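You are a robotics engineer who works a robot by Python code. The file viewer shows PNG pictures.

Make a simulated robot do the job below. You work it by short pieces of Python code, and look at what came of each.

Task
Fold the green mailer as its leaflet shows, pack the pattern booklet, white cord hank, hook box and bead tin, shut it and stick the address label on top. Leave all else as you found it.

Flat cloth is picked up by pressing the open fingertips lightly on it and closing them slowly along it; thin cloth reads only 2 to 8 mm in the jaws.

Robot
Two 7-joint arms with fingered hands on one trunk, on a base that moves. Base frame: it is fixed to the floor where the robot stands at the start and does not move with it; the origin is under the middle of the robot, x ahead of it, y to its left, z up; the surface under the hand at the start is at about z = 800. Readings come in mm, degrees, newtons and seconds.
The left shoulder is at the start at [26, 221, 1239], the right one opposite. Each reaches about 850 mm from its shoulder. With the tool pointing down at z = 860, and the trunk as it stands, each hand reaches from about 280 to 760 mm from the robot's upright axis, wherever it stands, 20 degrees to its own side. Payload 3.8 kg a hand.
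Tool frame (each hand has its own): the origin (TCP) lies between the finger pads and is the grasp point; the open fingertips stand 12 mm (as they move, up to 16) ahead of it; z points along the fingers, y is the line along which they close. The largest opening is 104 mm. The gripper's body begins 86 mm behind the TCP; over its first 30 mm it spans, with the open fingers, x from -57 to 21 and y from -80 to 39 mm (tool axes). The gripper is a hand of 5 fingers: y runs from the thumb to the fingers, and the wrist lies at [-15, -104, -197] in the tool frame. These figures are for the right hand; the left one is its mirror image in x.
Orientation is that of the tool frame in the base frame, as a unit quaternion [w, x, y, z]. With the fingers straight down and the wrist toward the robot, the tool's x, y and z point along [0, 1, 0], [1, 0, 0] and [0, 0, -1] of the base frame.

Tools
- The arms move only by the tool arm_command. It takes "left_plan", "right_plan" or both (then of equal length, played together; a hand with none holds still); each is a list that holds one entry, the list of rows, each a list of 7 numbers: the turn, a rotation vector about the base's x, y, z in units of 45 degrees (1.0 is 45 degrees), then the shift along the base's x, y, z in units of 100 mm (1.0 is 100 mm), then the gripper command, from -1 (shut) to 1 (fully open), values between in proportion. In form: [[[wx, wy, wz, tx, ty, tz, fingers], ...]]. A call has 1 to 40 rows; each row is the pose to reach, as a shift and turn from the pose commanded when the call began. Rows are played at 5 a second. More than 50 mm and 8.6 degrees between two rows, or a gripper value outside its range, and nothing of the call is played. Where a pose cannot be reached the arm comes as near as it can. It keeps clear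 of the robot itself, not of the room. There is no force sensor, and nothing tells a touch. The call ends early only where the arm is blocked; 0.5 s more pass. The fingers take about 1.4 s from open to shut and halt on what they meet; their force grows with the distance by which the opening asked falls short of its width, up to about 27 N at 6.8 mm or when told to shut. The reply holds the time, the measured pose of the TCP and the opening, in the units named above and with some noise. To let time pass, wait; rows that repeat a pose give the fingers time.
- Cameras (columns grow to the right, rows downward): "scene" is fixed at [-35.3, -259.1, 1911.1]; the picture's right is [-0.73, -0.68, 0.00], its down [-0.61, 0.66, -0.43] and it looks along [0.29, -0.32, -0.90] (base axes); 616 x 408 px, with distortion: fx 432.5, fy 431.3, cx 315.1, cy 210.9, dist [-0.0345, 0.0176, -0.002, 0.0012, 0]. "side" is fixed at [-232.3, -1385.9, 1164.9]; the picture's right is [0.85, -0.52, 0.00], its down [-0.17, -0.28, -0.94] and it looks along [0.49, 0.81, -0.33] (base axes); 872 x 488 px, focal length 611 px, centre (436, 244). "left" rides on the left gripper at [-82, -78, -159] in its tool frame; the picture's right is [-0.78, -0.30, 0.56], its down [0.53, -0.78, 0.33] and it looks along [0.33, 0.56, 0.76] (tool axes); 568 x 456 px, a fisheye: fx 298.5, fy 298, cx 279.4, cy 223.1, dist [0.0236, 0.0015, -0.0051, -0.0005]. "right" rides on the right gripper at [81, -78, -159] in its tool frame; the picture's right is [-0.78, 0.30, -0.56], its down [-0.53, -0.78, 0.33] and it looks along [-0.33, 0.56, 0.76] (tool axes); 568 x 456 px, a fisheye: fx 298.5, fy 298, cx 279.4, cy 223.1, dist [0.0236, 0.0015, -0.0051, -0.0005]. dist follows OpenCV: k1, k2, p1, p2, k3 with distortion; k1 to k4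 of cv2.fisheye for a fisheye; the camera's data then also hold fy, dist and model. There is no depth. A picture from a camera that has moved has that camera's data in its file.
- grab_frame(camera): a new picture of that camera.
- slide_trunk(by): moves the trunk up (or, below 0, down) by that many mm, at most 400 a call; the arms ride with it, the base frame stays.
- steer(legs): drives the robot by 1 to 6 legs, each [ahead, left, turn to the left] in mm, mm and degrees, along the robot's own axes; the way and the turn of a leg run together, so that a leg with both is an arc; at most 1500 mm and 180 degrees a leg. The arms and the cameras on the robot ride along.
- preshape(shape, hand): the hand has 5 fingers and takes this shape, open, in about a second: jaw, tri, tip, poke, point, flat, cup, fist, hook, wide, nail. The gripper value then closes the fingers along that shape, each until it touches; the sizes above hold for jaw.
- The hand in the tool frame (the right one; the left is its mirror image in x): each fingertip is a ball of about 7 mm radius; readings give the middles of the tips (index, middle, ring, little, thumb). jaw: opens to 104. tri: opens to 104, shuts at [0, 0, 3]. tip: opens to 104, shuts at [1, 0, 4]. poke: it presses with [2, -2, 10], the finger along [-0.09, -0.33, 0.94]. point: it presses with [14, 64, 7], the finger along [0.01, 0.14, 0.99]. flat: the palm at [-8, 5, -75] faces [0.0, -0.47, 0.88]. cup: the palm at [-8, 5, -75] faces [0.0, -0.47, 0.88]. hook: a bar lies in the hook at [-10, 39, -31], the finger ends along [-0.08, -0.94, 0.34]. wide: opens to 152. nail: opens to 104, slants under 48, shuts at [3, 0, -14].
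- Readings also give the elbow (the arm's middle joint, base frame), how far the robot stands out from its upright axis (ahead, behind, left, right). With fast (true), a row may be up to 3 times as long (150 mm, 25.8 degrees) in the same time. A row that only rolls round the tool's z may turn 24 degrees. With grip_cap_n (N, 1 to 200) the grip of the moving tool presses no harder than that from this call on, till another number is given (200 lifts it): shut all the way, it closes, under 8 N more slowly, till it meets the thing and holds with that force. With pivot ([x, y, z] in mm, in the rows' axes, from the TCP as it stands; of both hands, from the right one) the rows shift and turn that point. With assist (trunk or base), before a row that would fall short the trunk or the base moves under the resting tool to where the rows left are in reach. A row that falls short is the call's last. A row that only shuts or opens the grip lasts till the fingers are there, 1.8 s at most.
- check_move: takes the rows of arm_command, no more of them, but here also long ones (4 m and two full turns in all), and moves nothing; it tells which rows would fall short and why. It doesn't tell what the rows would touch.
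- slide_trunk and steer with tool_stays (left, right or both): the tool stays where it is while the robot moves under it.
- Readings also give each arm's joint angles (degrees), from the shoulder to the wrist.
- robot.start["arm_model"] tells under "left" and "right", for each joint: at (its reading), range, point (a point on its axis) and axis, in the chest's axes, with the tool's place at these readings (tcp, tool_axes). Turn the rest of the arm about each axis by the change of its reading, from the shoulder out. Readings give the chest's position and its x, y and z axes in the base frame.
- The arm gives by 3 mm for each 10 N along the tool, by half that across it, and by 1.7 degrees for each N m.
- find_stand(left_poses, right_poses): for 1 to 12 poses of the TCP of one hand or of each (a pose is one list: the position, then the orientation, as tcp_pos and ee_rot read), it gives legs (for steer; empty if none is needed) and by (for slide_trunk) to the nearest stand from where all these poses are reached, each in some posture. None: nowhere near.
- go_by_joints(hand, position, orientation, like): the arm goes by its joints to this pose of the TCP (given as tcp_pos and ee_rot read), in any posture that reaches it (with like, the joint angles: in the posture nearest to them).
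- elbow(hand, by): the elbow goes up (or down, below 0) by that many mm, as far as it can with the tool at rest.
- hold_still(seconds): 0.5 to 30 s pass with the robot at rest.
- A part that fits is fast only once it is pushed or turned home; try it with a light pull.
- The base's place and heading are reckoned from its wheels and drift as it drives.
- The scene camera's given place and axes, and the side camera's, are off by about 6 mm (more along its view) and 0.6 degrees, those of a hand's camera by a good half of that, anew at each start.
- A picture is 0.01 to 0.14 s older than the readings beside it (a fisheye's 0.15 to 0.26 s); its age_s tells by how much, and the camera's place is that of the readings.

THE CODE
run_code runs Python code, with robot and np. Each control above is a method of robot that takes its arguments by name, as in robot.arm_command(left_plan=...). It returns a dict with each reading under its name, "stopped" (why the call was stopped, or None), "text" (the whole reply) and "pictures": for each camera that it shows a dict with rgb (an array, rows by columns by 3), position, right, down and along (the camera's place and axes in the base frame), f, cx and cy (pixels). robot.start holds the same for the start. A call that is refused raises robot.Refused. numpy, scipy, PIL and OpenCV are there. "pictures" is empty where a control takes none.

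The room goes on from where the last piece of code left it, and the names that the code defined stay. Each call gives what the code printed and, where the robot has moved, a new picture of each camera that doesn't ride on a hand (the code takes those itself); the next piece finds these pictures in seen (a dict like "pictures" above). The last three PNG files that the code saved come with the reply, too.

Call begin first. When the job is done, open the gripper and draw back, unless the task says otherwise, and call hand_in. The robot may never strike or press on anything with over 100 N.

Request:
begin()

```text
The code runs in /workdir/runs/start0.
clock: 0.0
left_tcp_pos: [431.2, -5.1, 1037.3]
left_ee_rot: [0.0, 0.707, 0.708, 0.0]
left_finger_gap: 103.7
left_shape: jaw
left_fingertips: [[-6.1, 58.1, 3.3], [11.3, 58.7, 4.4], [27.8, 59.5, -1.1], [42.6, 56.6, -19.2], [-0.1, -58.8, 1.5]]
left_joint angles: [34.3, -0.3, -39.6, 119.0, -4.4, -114.6, 37.6]
left_elbow: [196.8, 197.8, 1000.2]
right_tcp_pos: [37.1, -701.5, 999.1]
right_ee_rot: [-0.001, 0.707, 0.707, 0.0]
right_finger_gap: 103.4
right_shape: jaw
right_fingertips: [[5.8, 58.0, 2.9], [-11.2, 58.7, 3.8], [-28.2, 59.1, 0.7], [-43.1, 57.0, -19.3], [0.2, -58.5, 2.1]]
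right_joint angles: [-44.9, 34.9, 95.1, 82.4, 85.0, -97.2, -63.2]
right_elbow: [-141.5, -410.4, 1088.5]
trunk travel left (down, up): [-312.0, 145.0]
robot x, y, heading: [1.6, -0.3, -0.2]
stands out: [507.0, 316.0, 301.0, 765.0]
chest position: [-13.2, -0.6, 1239.5]
chest axes: [[0.9984, 0.0, -0.0566], [0.0, 1.0, 0.0002], [0.0566, -0.0002, 0.9984]]
at 0 s; pictures: scene, side
```

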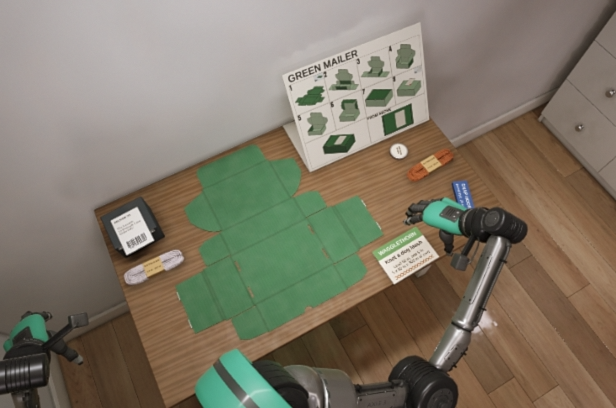

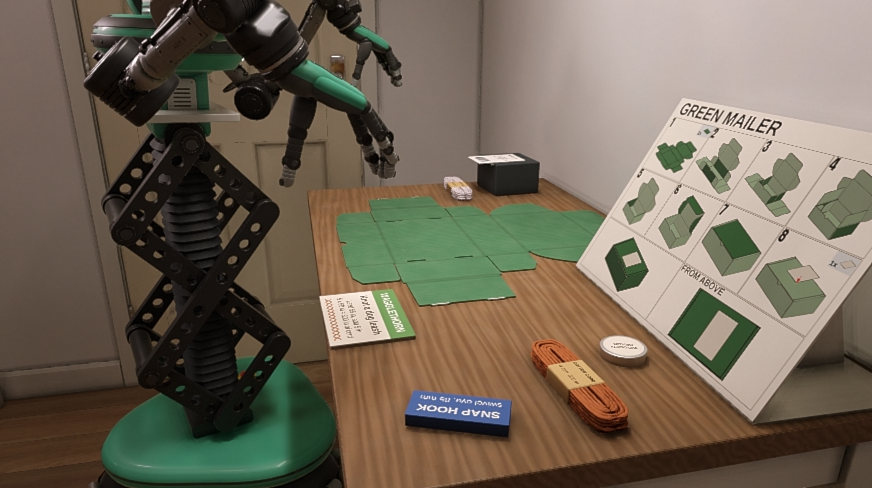

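```python
from PIL import Image
import cv2, json
print({k:(v if k!='pictures' else None) for k,v in robot.start.items() if k not in('text',)})
for c in ['left','right']:
    r=robot.grab_frame(camera=c)
    p=r['pictures'][c]
    print({k:v for k,v in p.items() if k!='rgb'})
    Image.fromarray(p['rgb']).resize((1136,912),Image.LANCZOS).save(f'{c}.png')
p=robot.start['pictures']['scene']
print({k:v for k,v in p.items() if k!='rgb'})
Image.fromarray(p['rgb']).resize((616*3,408*3),Image.LANCZOS).save('scene.png')
p=robot.start['pictures']['side']
print({k:v for k,v in p.items() if k!='rgb'})
```

```text
{'stopped': None, 'clock': 0.0, 'left_tcp_pos': [431.2, -5.1, 1037.3], 'left_ee_rot': [0.0, 0.707, 0.708, 0.0], 'left_finger_gap': 103.7, 'left_shape': 'jaw', 'left_fingertips': [[-6.1, 58.1, 3.3], [11.3, 58.7, 4.4], [27.8, 59.5, -1.1], [42.6, 56.6, -19.2], [-0.1, -58.8, 1.5]], 'left_joint angles': [34.3, -0.3, -39.6, 119.0, -4.4, -114.6, 37.6], 'left_elbow': [196.8, 197.8, 1000.2], 'right_tcp_pos': [37.1, -701.5, 999.1], 'right_ee_rot': [-0.001, 0.707, 0.707, 0.0], 'right_finger_gap': 103.4, 'right_shape': 'jaw', 'right_fingertips': [[5.8, 58.0, 2.9], [-11.2, 58.7, 3.8], [-28.2, 59.1, 0.7], [-43.1, 57.0, -19.3], [0.2, -58.5, 2.1]], 'right_joint angles': [-44.9, 34.9, 95.1, 82.4, 85.0, -97.2, -63.2], 'right_elbow': [-141.5, -410.4, 1088.5], 'trunk travel left (down, up)': [-312.0, 145.0], 'robot x, y, heading': [1.6, -0.3, -0.2], 'stands out': [507.0, 316.0, 301.0, 765.0], 'chest position': [-13.2, -0.6, 1239.5], 'chest axes': [[0.9984, 0.0, -0.0566], [0.0, 1.0, 0.0002], [0.0566, -0.0002, 0.9984]], 'pictures': None, 'arm_model': {'left': {'at': [34.3, -0.25, -39.6, 119.0, -4.39, -114.56, 37.62], 'range': [[-66.0, 170.0], [-23.0, 147.0], [-147.0, 147.0], [2.0, 144.0], [-164.0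, 164.0], [-115.0, 115.0], [-172.0, 172.0]], 'point': [[39.9, 152.3, 0.2], [39.9, 221.3, 0.2], [89.3, 220.9, -72.2], [223.3, 201.1, -228.1], [276.5, 133.6, -161.1], [339.5, 9.8, 13.4], [375.0, 9.8, -28.6]], 'axis': [[0.0, -1.0, 0.0002], [0.8261, 0.0001, 0.5635], [-0.5635, 0.0045, 0.8261], [-0.5285, -0.7706, -0.3563], [-0.2821, 0.5552, -0.7824], [-0.4656, -0.7923, -0.3943], [-0.6457, -0.0006, 0.7636]], 'slides': [False, False, False, False, False, False, False], 'tcp': [454.8, -5.1, -177.7], 'tool_axes': [[-0.0006, 1.0, 0.0002], [0.9984, 0.0006, 0.0561], [0.0561, 0.0003, -0.9984]]}, 'right': {'at': [-44.87, 34.89, 95.07, 82.44, 84.95, -97.25, -63.16], 'range': [[-66.0, 170.0], [-23.0, 147.0], [-147.0, 147.0], [2.0, 144.0], [-164.0, 164.0], [-115.0, 115.0], [-172.0, 172.0]], 'point': [[39.9, -151.9, 0.3], [39.9, -220.9, 0.3], [-10.8, -271.0, -50.6], [-119.0, -412.1, -155.7], [-110.0, -518.6, -134.1], [-52.0, -716.0, -48.0], [-16.4, -716.0, -90.0]], 'axis': [[0.0, -1.0, 0.0002], [-0.7088, 0.0001, 0.7054], [-0.5787, -0.5721, -0.5813], [-0.7416, 0.0726, 0.6669], [0.2602, -0.8852, 0.3857], [-0.6811, -0.4514, -0.5765], [0.6461, -0.0001, -0.7633]], 'slides': [False, False, False, False, False, False, False], 'tcp': [63.5, -701.1, -239.0], 'tool_axes': [[0.0001, 1.0, -0.0001], [0.9984, -0.0001, 0.0567], [0.0567, -0.0001, -0.9984]]}}}
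{'position': array([ 353.1,  -87.5, 1195.3]), 'right': array([-0.2955, -0.7765, -0.5566]), 'down': array([-0.778 ,  0.5337, -0.3316]), 'along': array([ 0.5545,  0.335 , -0.7618]), 'f': 298.5, 'cx': 279.4, 'cy': 223.1, 'fy': 298.0, 'dist': array([ 0.0236,  0.0015, -0.0051, -0.0005]), 'model': 'fisheye', 'age_s': 0.25}
{'position': array([ -42. , -621.8, 1157.7]), 'right': array([ 0.2955, -0.7774,  0.5553]), 'down': array([-0.7778, -0.5333, -0.3327]), 'along': array([ 0.5548, -0.3336, -0.7621]), 'f': 298.5, 'cx': 279.4, 'cy': 223.1, 'fy': 298.0, 'dist': array([ 0.0236,  0.0015, -0.0051, -0.0005]), 'model': 'fisheye', 'age_s': 0.229}
{'position': array([ -35.3, -259.1, 1911.1]), 'right': array([-0.7332, -0.68  ,  0.    ]), 'down': array([-0.6134,  0.6614, -0.4315]), 'along': array([ 0.2935, -0.3164, -0.9021]), 'f': 432.5, 'cx': 315.1, 'cy': 210.9, 'fy': 431.3, 'dist': array([-0.0345,  0.0176, -0.002 ,  0.0012,  0.    ]), 'model': 'radial', 'age_s': 0.102}
{'position': array([ -232.3, -1385.9,  1164.9]), 'right': array([ 0.8535, -0.5211,  0.    ]), 'down': array([-0.1728, -0.2831, -0.9434]), 'along': array([ 0.4916,  0.8052, -0.3317]), 'f': 611.3, 'cx': 436.0, 'cy': 244.0, 'age_s': 0.106}
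at 0 s; pictures: left.png, right.png, scene.png
```

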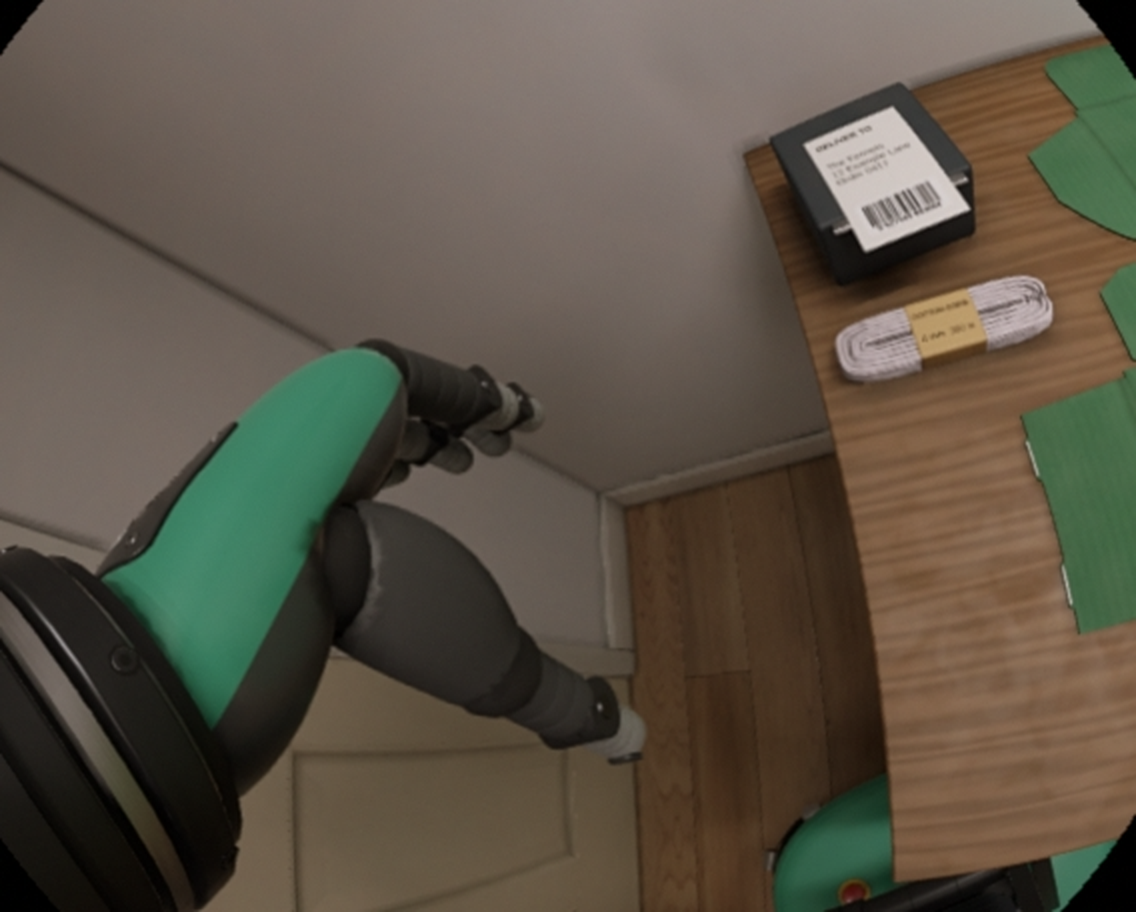

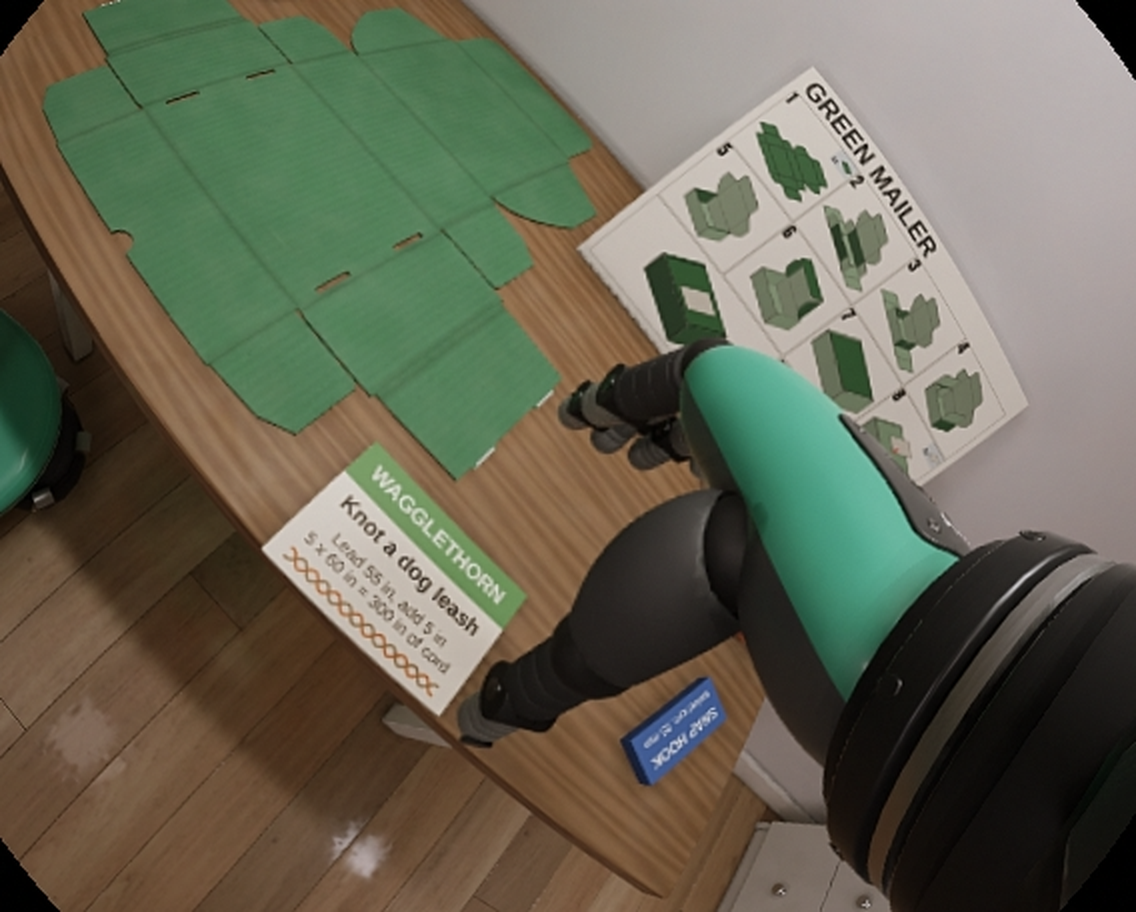

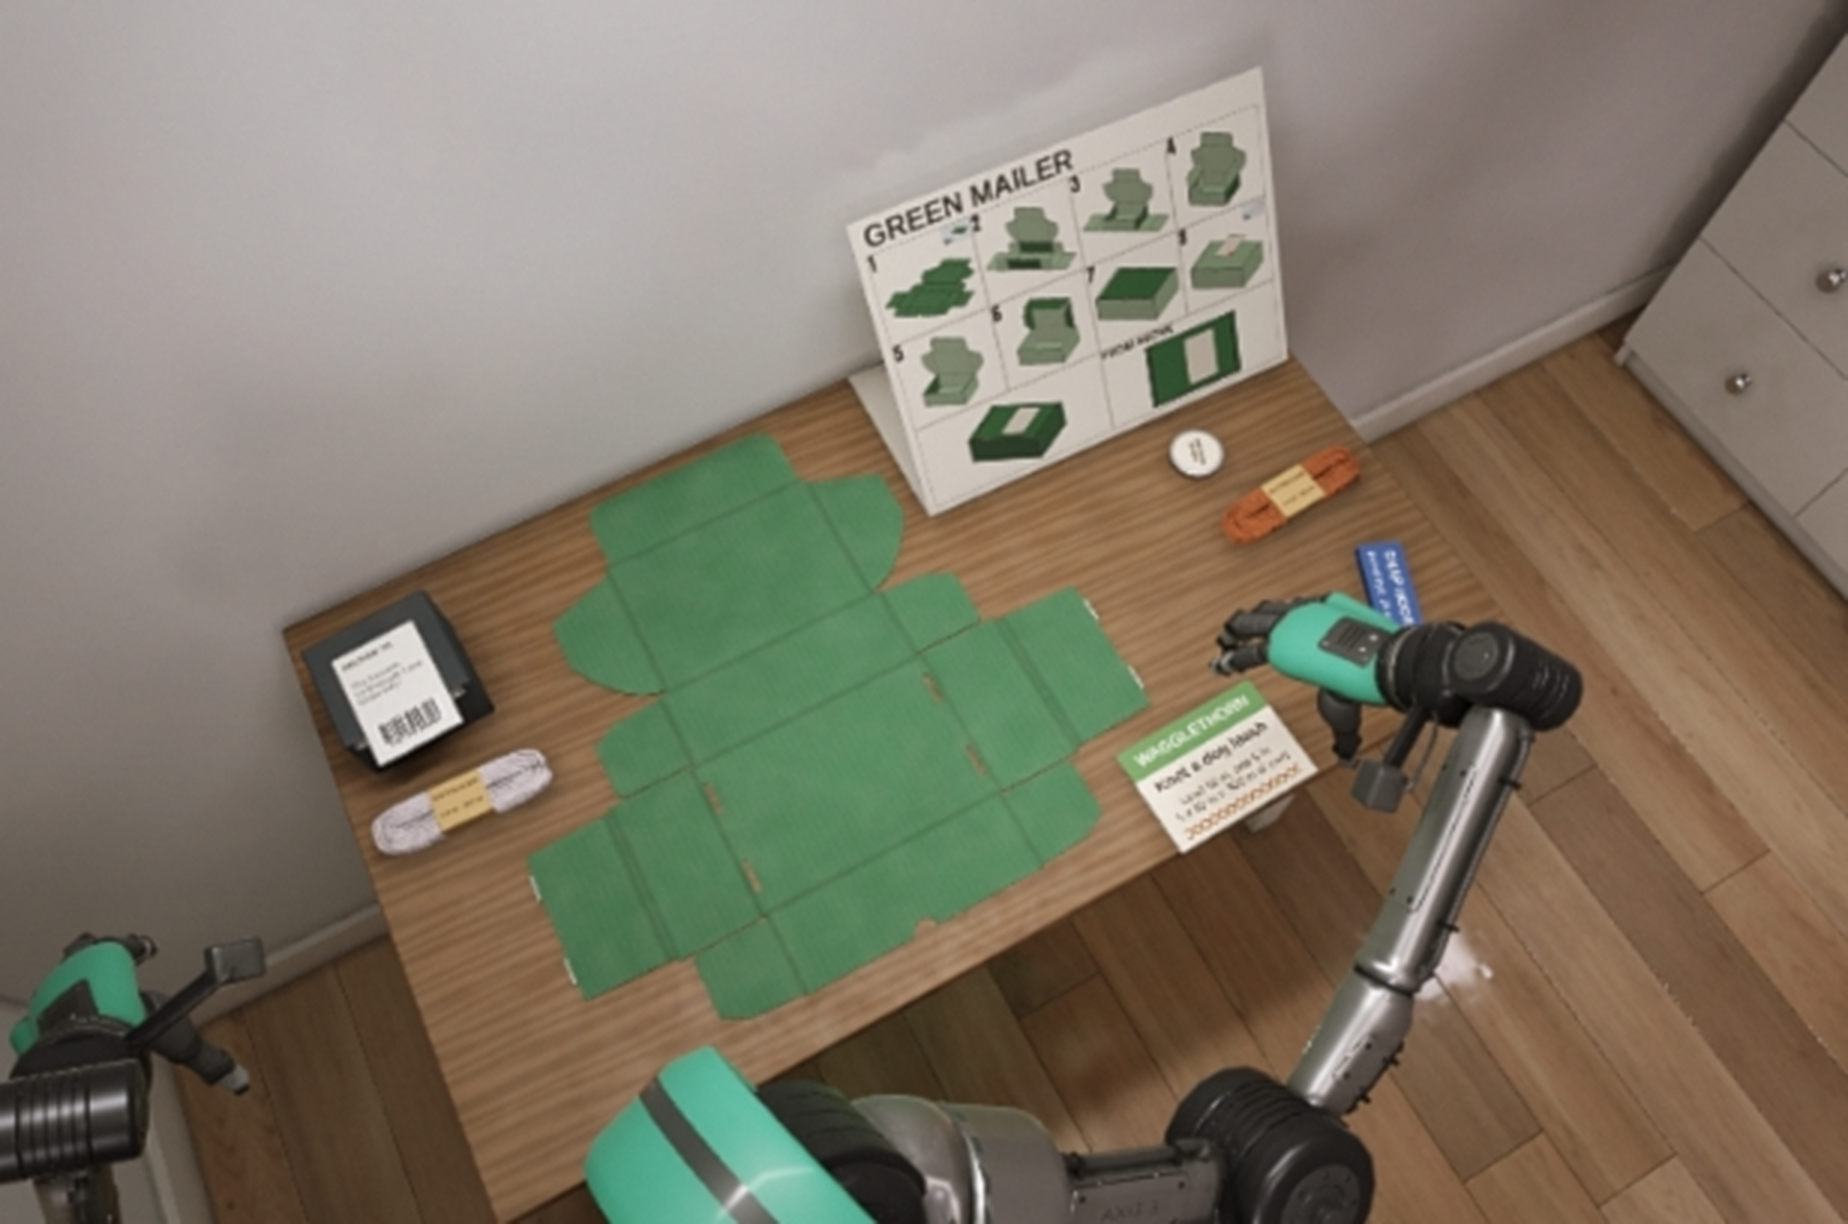

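```python
lib = r'''
import numpy as np, cv2, json, pickle
from PIL import Image, ImageDraw
from scipy.spatial.transform import Rotation as Rot
def camR(p):
    M=np.array([p['right'],p['down'],p['along']],float)
    U,S,Vt=np.linalg.svd(M); return U@Vt
def proj(p,P):
    P=np.atleast_2d(np.array(P,float))
    c=(P-p['position'])@camR(p).T
    f=p['f']; fy=p.get('fy',f); m=p.get('model')
    if m=='fisheye':
        r=np.hypot(c[:,0],c[:,1]); th=np.arctan2(r,c[:,2]); k=p['dist']
        td=th*(1+k[0]*th**2+k[1]*th**4+k[2]*th**6+k[3]*th**8)
        s=td/np.maximum(r,1e-9); x=c[:,0]*s; y=c[:,1]*s
        bad=th>1.45; x[bad]=-99; y[bad]=-99
    else:
        z=np.maximum(c[:,2],1e-3)
        x=c[:,0]/z; y=c[:,1]/z
        if m=='radial':
            k1,k2,p1,p2,k3=p['dist']; r2=x*x+y*y; g=1+k1*r2+k2*r2**2+k3*r2**3
            x,y=x*g+2*p1*x*y+p2*(r2+2*x*x), y*g+p1*(r2+2*y*y)+2*p2*x*y
    return np.stack([f*x+p['cx'],fy*y+p['cy']],1)
def ray(p,uv):
    u,v=uv; f=p['f']; fy=p.get('fy',f); m=p.get('model')
    x=(u-p['cx'])/f; y=(v-p['cy'])/fy
    if m=='fisheye':
        td=np.hypot(x,y); th=td; k=p['dist']
        for i in range(20): th=td/(1+k[0]*th**2+k[1]*th**4+k[2]*th**6+k[3]*th**8)
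        s=np.sin(th)/max(td,1e-9); d=np.array([x*s,y*s,np.cos(th)])
    else:
        if m=='radial':
            k1,k2,p1,p2,k3=p['dist']; x0,y0=x,y
            for i in range(20):
                r2=x*x+y*y; g=1+k1*r2+k2*r2**2+k3*r2**3
                x,y=(x0-2*p1*x*y-p2*(r2+2*x*x))/g,(y0-p1*(r2+2*y*y)-2*p2*x*y)/g
        d=np.array([x,y,1.])
    d=camR(p).T@d
    return d/np.linalg.norm(d)
def onz(p,uv,z):
    d=ray(p,uv); t=(z-p['position'][2])/d[2]; return p['position']+t*d
def tri(obs):
    A=np.zeros((3,3)); b=np.zeros(3)
    for p,uv in obs:
        d=ray(p,uv); M=np.eye(3)-np.outer(d,d); A+=M; b+=M@p['position']
    X=np.linalg.solve(A,b)
    return X,[float(np.linalg.norm(np.cross(X-p['position'],ray(p,uv)))) for p,uv in obs]
def plane_view(p,O,ex,ey,W,H,s):
    # pixel (i,j) -> O+ex*i/s+ey*j/s
    ii,jj=np.meshgrid(np.arange(W),np.arange(H))
    P=np.array(O,float)+np.outer(ii.ravel()/s,ex)+np.outer(jj.ravel()/s,ey)
    uv=proj(p,P).astype(np.float32)
    return cv2.remap(np.ascontiguousarray(p['rgb']),uv[:,0].reshape(H,W),uv[:,1].reshape(H,W),cv2.INTER_CUBIC)
def crop(p,box,s,name):
    im=Image.fromarray(p['rgb'] if isinstance(p,dict) else p).crop(box)
    im=im.resize((int(im.width*s),int(im.height*s)),Image.LANCZOS); im.save(name); return im
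'''
open('lib.py','w').write(lib); exec(lib)
sc=robot.start['pictures']['scene']; sd=robot.start['pictures']['side']
def s3(u,v): return ((u+.5)/3-.5,(v+.5)/3-.5)
for n,uv in dict(BL=(283,630),BR=(1290,357),FL=(497,1222),b1=(694,769),b2=(920,654),b3=(1004,790),b4=(766,915)).items():
    print(n,onz(sc,s3(*uv),800).round(1))
crop(sd,(560,80,872,440),3.5,'a.png')
```

```text
BL [ 795.1 -218.3  800. ]
BR [  280.6 -1135.2   800. ]
FL [235.2 -29.8 800. ]
b1 [ 401.1 -393.3  800. ]
b2 [ 329.9 -616.4  800. ]
b3 [ 182.  -569.6  800. ]
b4 [ 256.7 -345.1  800. ]
at 0 s; pictures: a.png
```

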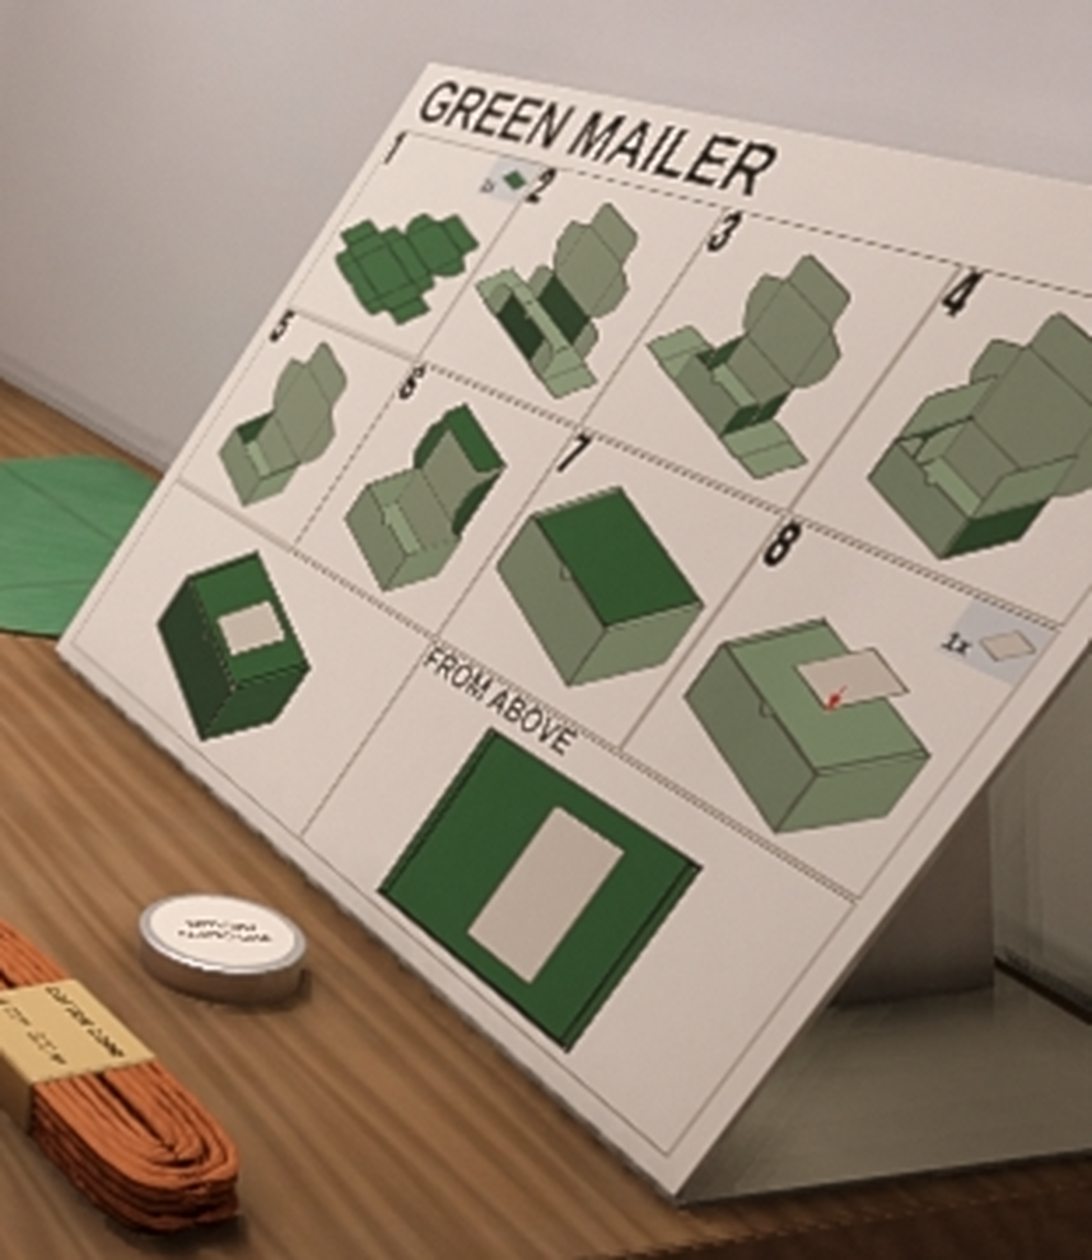

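```python
a=np.radians(-18); ex=np.array([np.cos(a),np.sin(a),0]); ey=np.array([-np.sin(a),np.cos(a),0])
def topview(p,z,x0,x1,y0,y1,s,name,grid=50,ex=ex,ey=ey,O=np.zeros(3)):
    W=int((y1-y0)*s);H=int((x1-x0)*s)
    im=Image.fromarray(plane_view(p,O+ex*x1+ey*y1+[0,0,z],-ey,-ex,W,H,s)); d=ImageDraw.Draw(im)
    if grid:
        for x in np.arange(np.ceil(x0/grid)*grid,x1,grid):
            d.text((2,(x1-x)*s),str(int(x)),fill=(255,255,0))
            for y in np.arange(np.ceil(y0/grid)*grid,y1,grid):
                u,v=(y1-y)*s,(x1-x)*s; d.line([u-3,v,u+3,v],fill=(255,0,0)); d.line([u,v-3,u,v+3],fill=(255,0,0))
        for y in np.arange(np.ceil(y0/grid)*grid,y1,grid): d.text(((y1-y)*s,2),str(int(y)),fill=(255,255,0))
    if name: im.save(name)
    return im
topview(sc,800,100,950,-1150,150,1.3,'a.png')
topview(sd,800,100,950,-1150,150,1.3,'b.png')
```

```text
at 0 s; pictures: a.png, b.png
```

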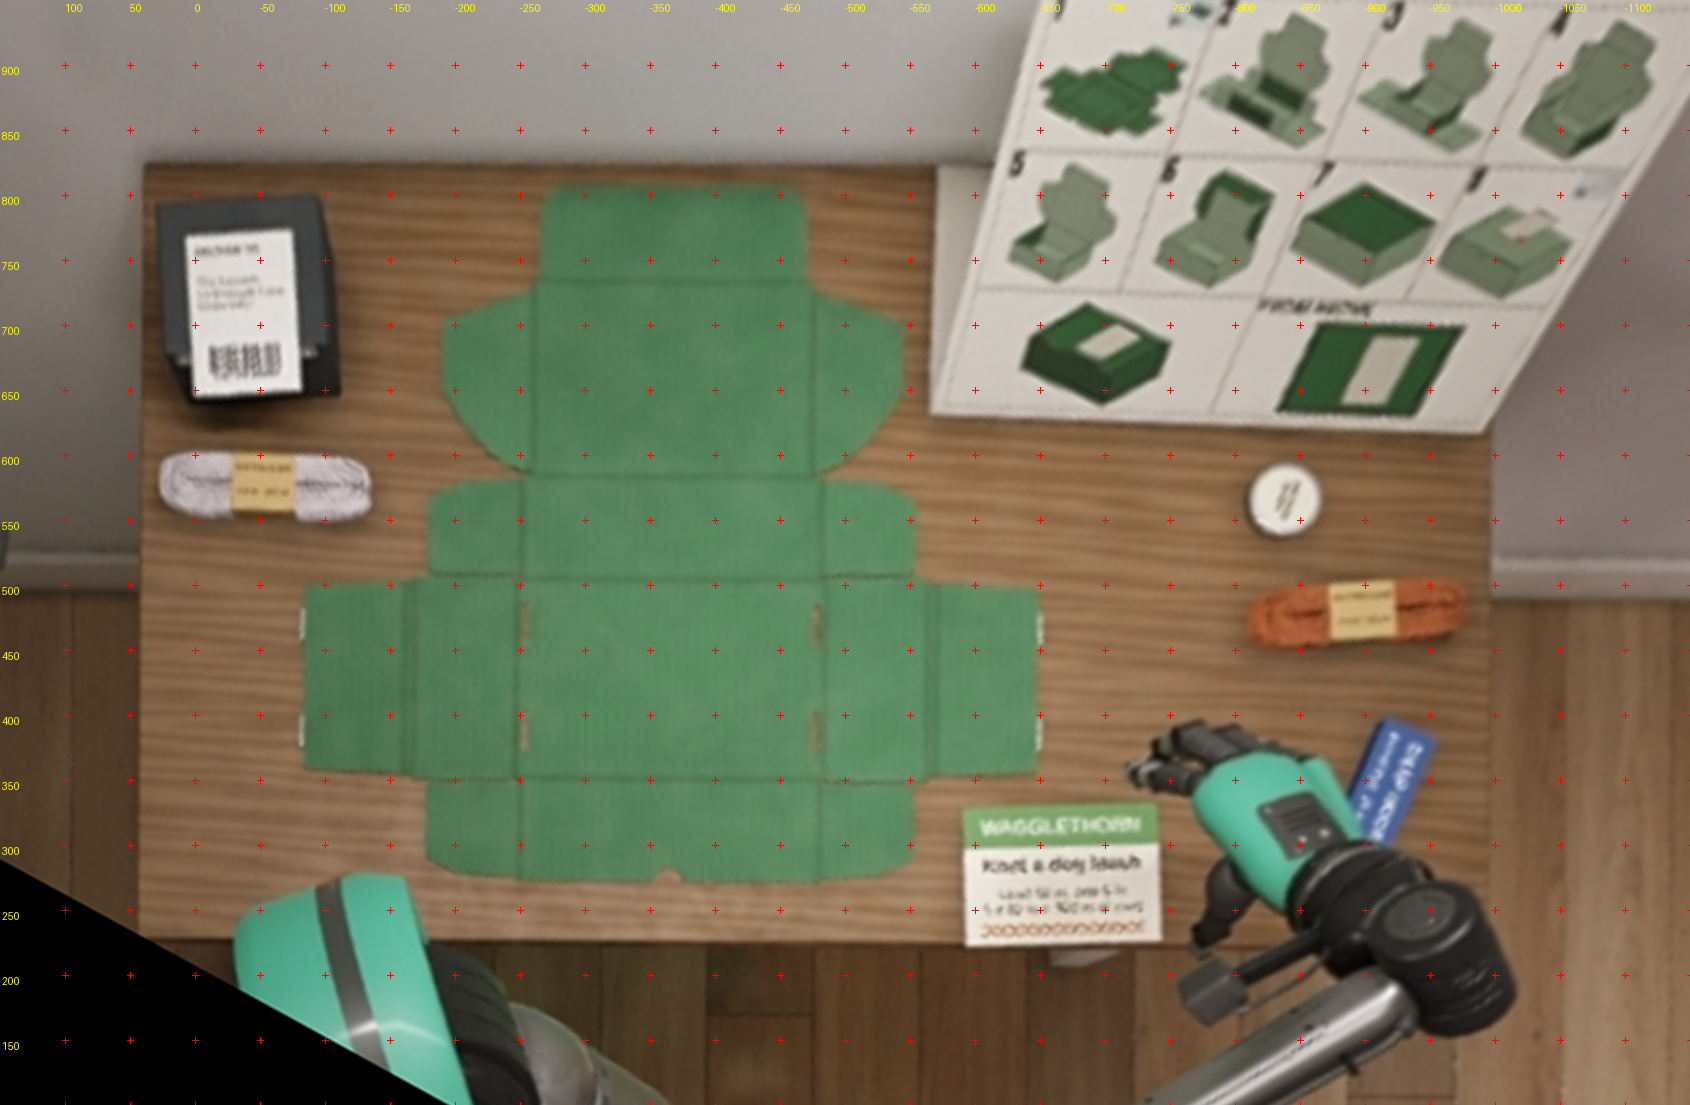

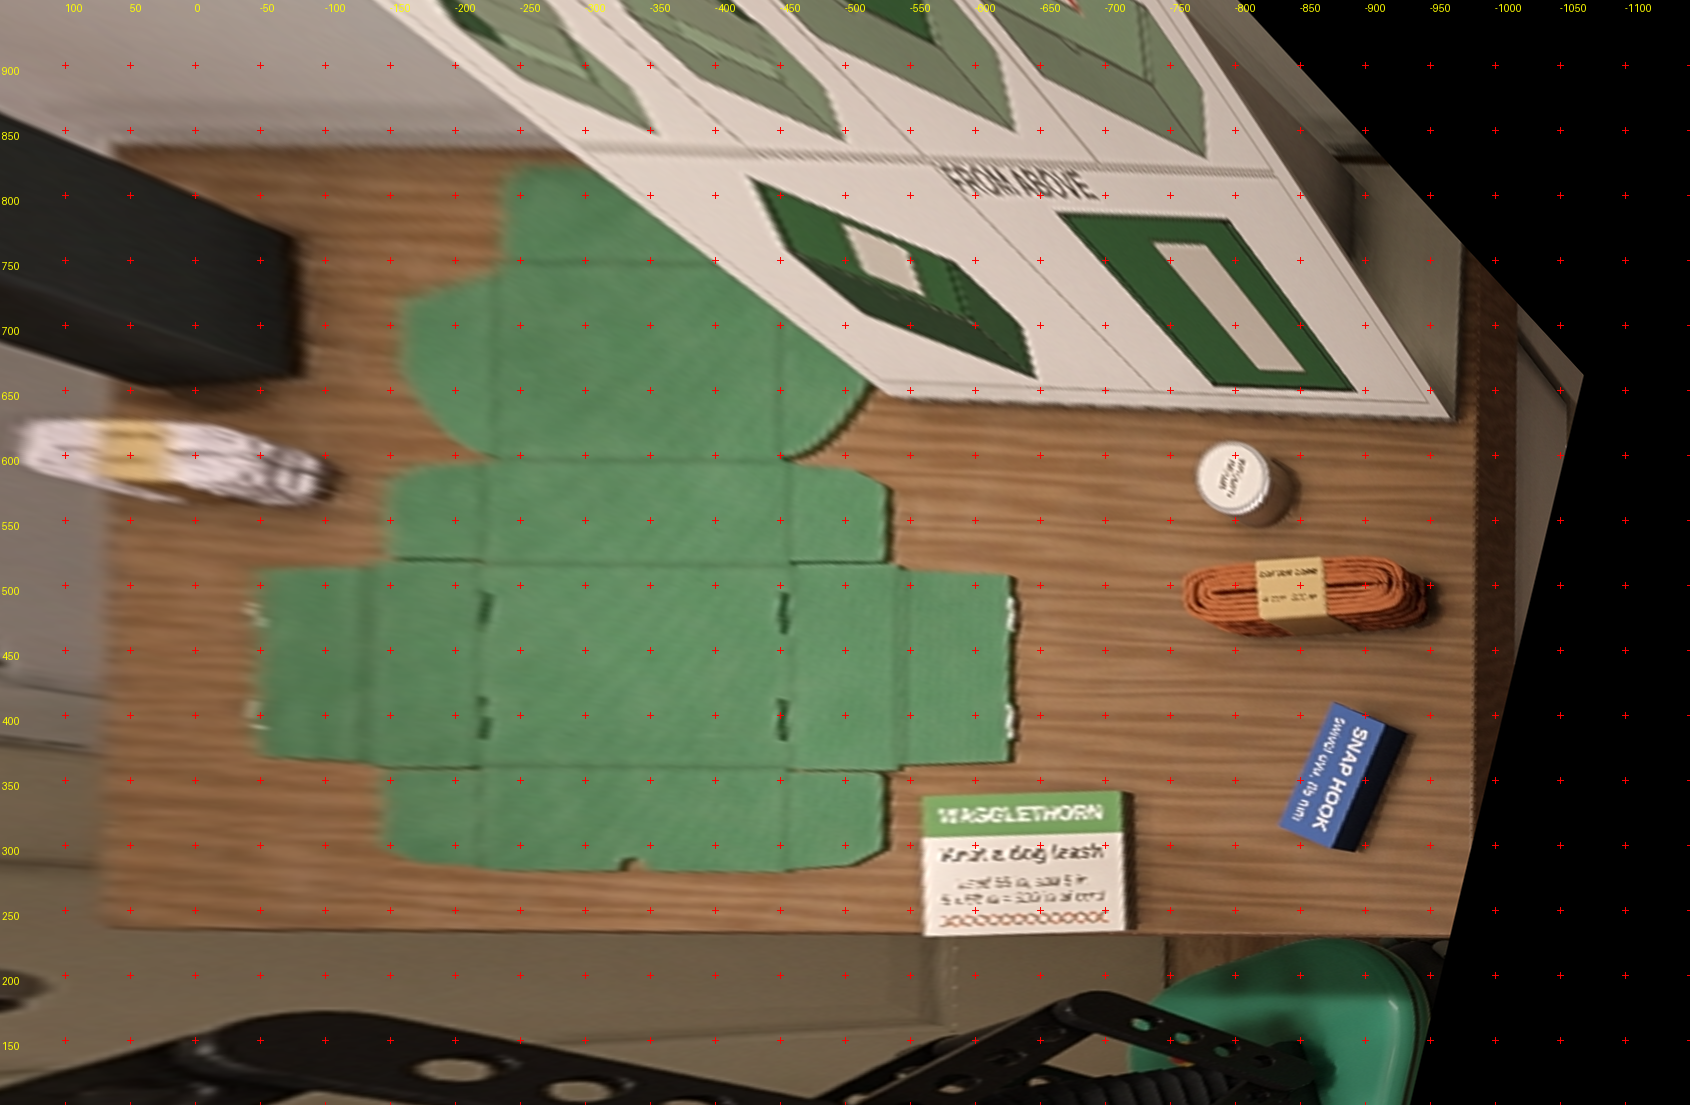

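```python
import time
lib2 = r'''
from scipy.spatial.transform import Slerp
TA=np.radians(-18.0)
RT=Rot.from_euler('z',TA).as_matrix()   # T -> base
def B(p): return RT@np.array(p,float)
def T(p): return RT.T@np.array(p,float)
def q2R(q): return Rot.from_quat([q[1],q[2],q[3],q[0]]).as_matrix()
def R2q(R):
    q=Rot.from_matrix(R).as_quat(); return [float(q[3]),float(q[0]),float(q[1]),float(q[2])]
def Rx(d): return Rot.from_euler('x',d,degrees=True).as_matrix()
def Ry(d): return Rot.from_euler('y',d,degrees=True).as_matrix()
def Rz(d): return Rot.from_euler('z',d,degrees=True).as_matrix()
DOWN=np.array([[0,1,0],[1,0,0],[0,0,-1.]])
def unit(v): v=np.array(v,float); return v/np.linalg.norm(v)
def Rzy(z,y):
    z=unit(z); y=np.array(y,float); y=unit(y-z*(y@z)); return np.stack([np.cross(y,z),y,z],1)
def camT(p):
    q=dict(p)
    for k in ('position','right','down','along'): q[k]=T(p[k])
    return q
def upd(r):
    global LAST
    if 'left_tcp_pos' in r: LAST=r
    return r
def meas(h): return T(LAST[h+'_tcp_pos']), RT.T@q2R(LAST[h+'_ee_rot'])
def tips(h):
    p,R=meas(h); return p+np.array(LAST[h+'_fingertips'])@R.T
def sync(h=None):
    for k in ([h] if h else ['left','right']):
        CMD[k]=meas(k)
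def st():
    for h in ('left','right'):
        p,R=meas(h); c,Rc=CMD[h]
        print(h,'p',p.round(1),'err',(p-c).round(1),'ang',round(np.degrees(Rot.from_matrix(R@Rc.T).magnitude()),1),'gap',LAST[h+'_finger_gap'],LAST[h+'_shape'],'q',np.round(LAST[h+'_joint angles']).astype(int).tolist(),'elb',T(LAST[h+'_elbow']).round())
def _seg(a,b,v,w):
    d=np.linalg.norm(b[0]-a[0]); an=np.degrees(Rot.from_matrix(b[1]@a[1].T).magnitude())
    return max(1,int(np.ceil(d/v-1e-6)),int(np.ceil(an/w-1e-6)))
def _ip(a,b,t):
    rv=Rot.from_matrix(b[1]@a[1].T).as_rotvec()
    return (a[0]+(b[0]-a[0])*t, Rot.from_rotvec(rv*t).as_matrix()@a[1], b[2] if a[2] is None else a[2]+(b[2]-a[2])*t)
def _fill(h,wps):
    cur=(CMD[h][0],CMD[h][1],GR[h]); out=[cur]
    for w in wps:
        w=list(w)+[None]*(3-len(w))
        cur=(cur[0] if w[0] is None else np.array(w[0],float), cur[1] if w[1] is None else np.array(w[1],float), cur[2] if w[2] is None else w[2]); out.append(cur)
    return out
def _rows(h,seq):
    p0,R0=CMD[h]
    return [[float(x) for x in list(B(Rot.from_matrix(R@R0.T).as_rotvec())/np.radians(45))+list(B(p-p0)/100)+[np.clip(g,-1,1)]] for p,R,g in seq]
def move(left=None,right=None,v=40,w=8,quiet=False,**kw):
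    W={h:_fill(h,x) for h,x in (('left',left),('right',right)) if x is not None}
    n=max(len(x) for x in W.values())
    for h in W: W[h]+= [W[h][-1]]*(n-len(W[h]))
    S={h:[] for h in W}
    for i in range(n-1):
        k=max(_seg(W[h][i],W[h][i+1],v,w) for h in W)
        for h in W: S[h]+=[_ip(W[h][i],W[h][i+1],(j+1)/k) for j in range(k)]
    N=len(next(iter(S.values()))); i=0; ok=True
    while i<N:
        j=min(N,i+40)
        for h in S:
            for m in range(i,j):
                if np.degrees(Rot.from_matrix(S[h][m][1]@CMD[h][1].T).magnitude())>150: j=m; break
        r=upd(robot.arm_command(**{h+'_plan':[_rows(h,S[h][i:j])] for h in S},**kw))
        for h in S: CMD[h]=S[h][j-1][:2]; GR[h]=S[h][j-1][2]
        extra=[l for l in r['text'].split('\n') if not any(l.startswith(k) for k in ('clock','left_','right_','trunk travel','robot x','stands out','chest ','at '))]
        if r['stopped'] or any(e.strip() for e in extra): print('NOTE',r['stopped'],extra)
        if r['stopped']:
            for h in S: sync(h)
            ok=False; break
        i=j
    if not quiet: st()
    return ok
def mv(h,p=None,R=None,g=None,**kw): return move(**{h:[(p,R,g)]},**kw)
def rel(h,d,**kw): return mv(h,CMD[h][0]+np.array(d,float),**kw)
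def g2(mm): return mm/52.0-1
def chk(h,p,R):
    r=robot.check_move(**{h+'_plan':[_rows(h,[(np.array(p,float),R,GR[h])])]}); return r['text']
def byj(h,p,R,like=None):
    kw={} if like is None else dict(like=[float(x) for x in like])
    r=upd(robot.go_by_joints(hand=h,position=[float(x) for x in B(p)],orientation=R2q(RT@R),**kw))
    if r['stopped']: print('NOTE',r['stopped']); sync(h)
    else: CMD[h]=(np.array(p,float),R)
    st(); return r
def shape(h,s):
    r=upd(robot.preshape(shape=s,hand=h)); GR[h]=1.0
    if r['stopped']: print('NOTE',r['stopped'])
    return r
def wait(s=0.5): return upd(robot.hold_still(seconds=s))
def grab(c,name=None,s=2):
    r=upd(robot.grab_frame(camera=c)); p=camT(r['pictures'][c])
    if name: crop(p,(0,0,p['rgb'].shape[1],p['rgb'].shape[0]),s,name)
    return p
def top(p,z,x0,x1,y0,y1,s,name,grid=50): return topview(p,z,x0,x1,y0,y1,s,name,grid,ex=np.array([1.,0,0]),ey=np.array([0,1.,0]))
CAMP={'left':np.array([-82,-78,-159.]),'right':np.array([81,-78,-159.])}
CAMA={'left':unit([.33,.56,.76]),'right':unit([-.33,.56,.76])}
'''
open('lib2.py','w').write(lib2); exec(lib2)
LAST=robot.start; CMD={}; GR={'left':1.0,'right':1.0}; sync(); st()
pr=grab('right'); pl=grab('left')
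print(onz(pr,(38,178),0), onz(pr,(215,370),0), onz(camT(sc),s3(1260,830),0))
top(pr,0,-400,900,-1100,400,0.8,'a.png',100)
```

```text
left p [ 411.7  128.4 1037.3] err [0. 0. 0.] ang 0.0 gap 103.7 jaw q [34, 0, -40, 119, -4, -115, 38] elb [ 126.  249. 1000.]
right p [ 252.1 -655.7  999.1] err [0. 0. 0.] ang 0.0 gap 103.4 jaw q [-45, 35, 95, 82, 85, -97, -63] elb [  -8. -434. 1088.]
[336.80889809   4.59975969   0.        ] [  362.5867755  -1032.57053131     0.        ] [ 3.20646863e+02 -9.58178299e+02 -2.27373675e-13]
at 0 s; pictures: a.png
```

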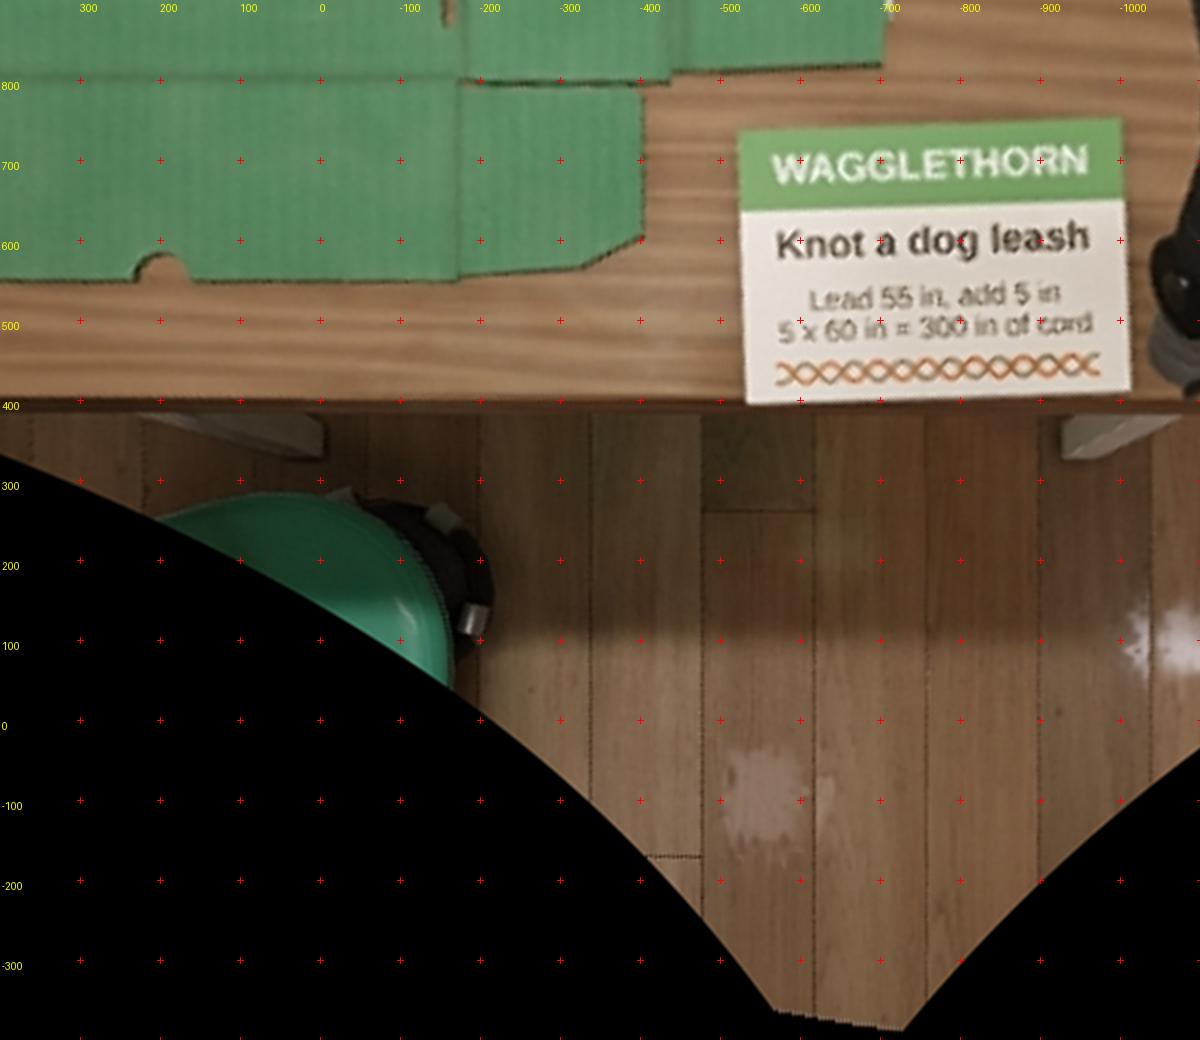

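```python
t=B([-50,-365,0]); print(t)
r=upd(robot.steer(legs=[[float(t[0]),float(t[1]),0],[0,0,-18]])); print(r['text']); sync(); st()
```

```text
[-160.34402876 -331.68477873    0.        ]
clock: 4.5
left_tcp_pos: [244.7, -481.9, 1037.1]
left_ee_rot: [-0.001, 0.811, 0.586, 0.001]
left_finger_gap: 103.7
left_shape: jaw
left_fingertips: [[-6.1, 58.1, 3.3], [11.3, 58.7, 4.4], [27.8, 59.5, -1.1], [42.6, 56.6, -19.2], [-0.1, -58.8, 1.5]]
left_joint angles: [34.3, -0.3, -39.6, 118.9, -4.4, -114.5, 37.6]
left_elbow: [87.4, -210.4, 999.3]
right_tcp_pos: [-347.7, -1018.2, 997.2]
right_ee_rot: [0.0, 0.81, 0.586, 0.0]
right_finger_gap: 103.8
right_shape: jaw
right_fingertips: [[5.8, 58.0, 2.9], [-11.2, 58.7, 3.8], [-28.2, 59.1, 0.7], [-43.1, 57.0, -19.3], [0.2, -58.5, 2.1]]
right_joint angles: [-44.8, 34.8, 95.1, 82.5, 85.0, -97.2, -63.2]
right_elbow: [-427.7, -687.6, 1092.1]
trunk travel left (down, up): [-312.0, 145.0]
robot x, y, heading: [-163.9, -342.0, -18.4]
stands out: [507.0, 366.0, 361.0, 765.0]
chest position: [-174.6, -338.1, 1240.1]
chest axes: [[0.9478, -0.3138, -0.0569], [0.3144, 0.9493, 0.0001], [0.054, -0.018, 0.9984]]
left p [ 381.6 -382.7 1037.1] err [0. 0. 0.] ang 0.0 gap 103.7 jaw q [34, 0, -40, 119, -4, -114, 38] elb [ 148. -173.  999.]
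right p [  -16.  -1075.8   997.2] err [0. 0. 0.] ang 0.0 gap 103.8 jaw q [-45, 35, 95, 82, 85, -97, -63] elb [-194. -786. 1092.]
at 4 s; pictures: scene, side
```

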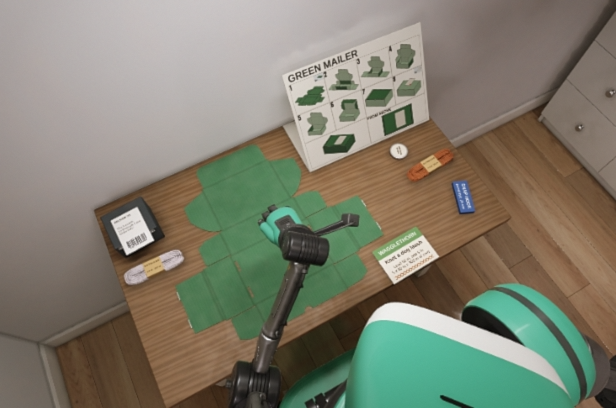

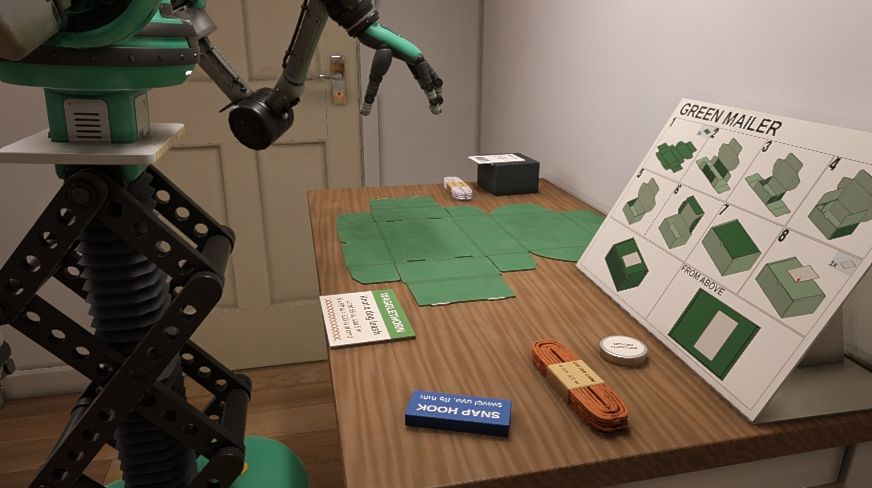

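```python
Rl=Ry(-30)@DOWN
print(chk('right',[480,-850,1010],Rl))
mv('left',[400,-150,1040],DOWN)
byj('right',[480,-850,1010],Rl,like=[34,10,20,100,0,-80,-30])
p1=grab('right','a.png')
```

```text
every row is in reach
right fingertips at the last pose, as now bent (base frame): [[244.0, -967.0, 1037.0], [240.0, -984.0, 1037.0], [233.0, -999.0, 1040.0], [218.0, -1010.0, 1056.0], [146.0, -941.0, 980.0]]
NOTE None ["left joints allow a turn about the tool's z of: [220.0, -120.0]"]
left p [ 400.9 -148.9 1043.1] err [0.9 1.1 3.1] ang 0.2 gap 103.7 jaw q [24, 32, -8, 130, 29, -105, 26] elb [  98.   -7. 1015.]
right p [  -15.4 -1076.    997.1] err [ 0.6 -0.2 -0.1] ang 0.0 gap 103.8 jaw q [-45, 35, 95, 82, 85, -97, -63] elb [-192. -786. 1092.]
left p [ 400.9 -149.  1043. ] err [0.9 1.  3. ] ang 0.2 gap 103.7 jaw q [24, 32, -8, 130, 29, -105, 27] elb [  98.   -7. 1015.]
right p [ 478.6 -851.  1009.9] err [-1.4 -1.  -0.1] ang 0.2 gap 103.9 jaw q [-8, 51, 22, 104, 57, -38, -3] elb [ -30. -828. 1063.]
at 10 s; pictures: scene, side, a.png
```

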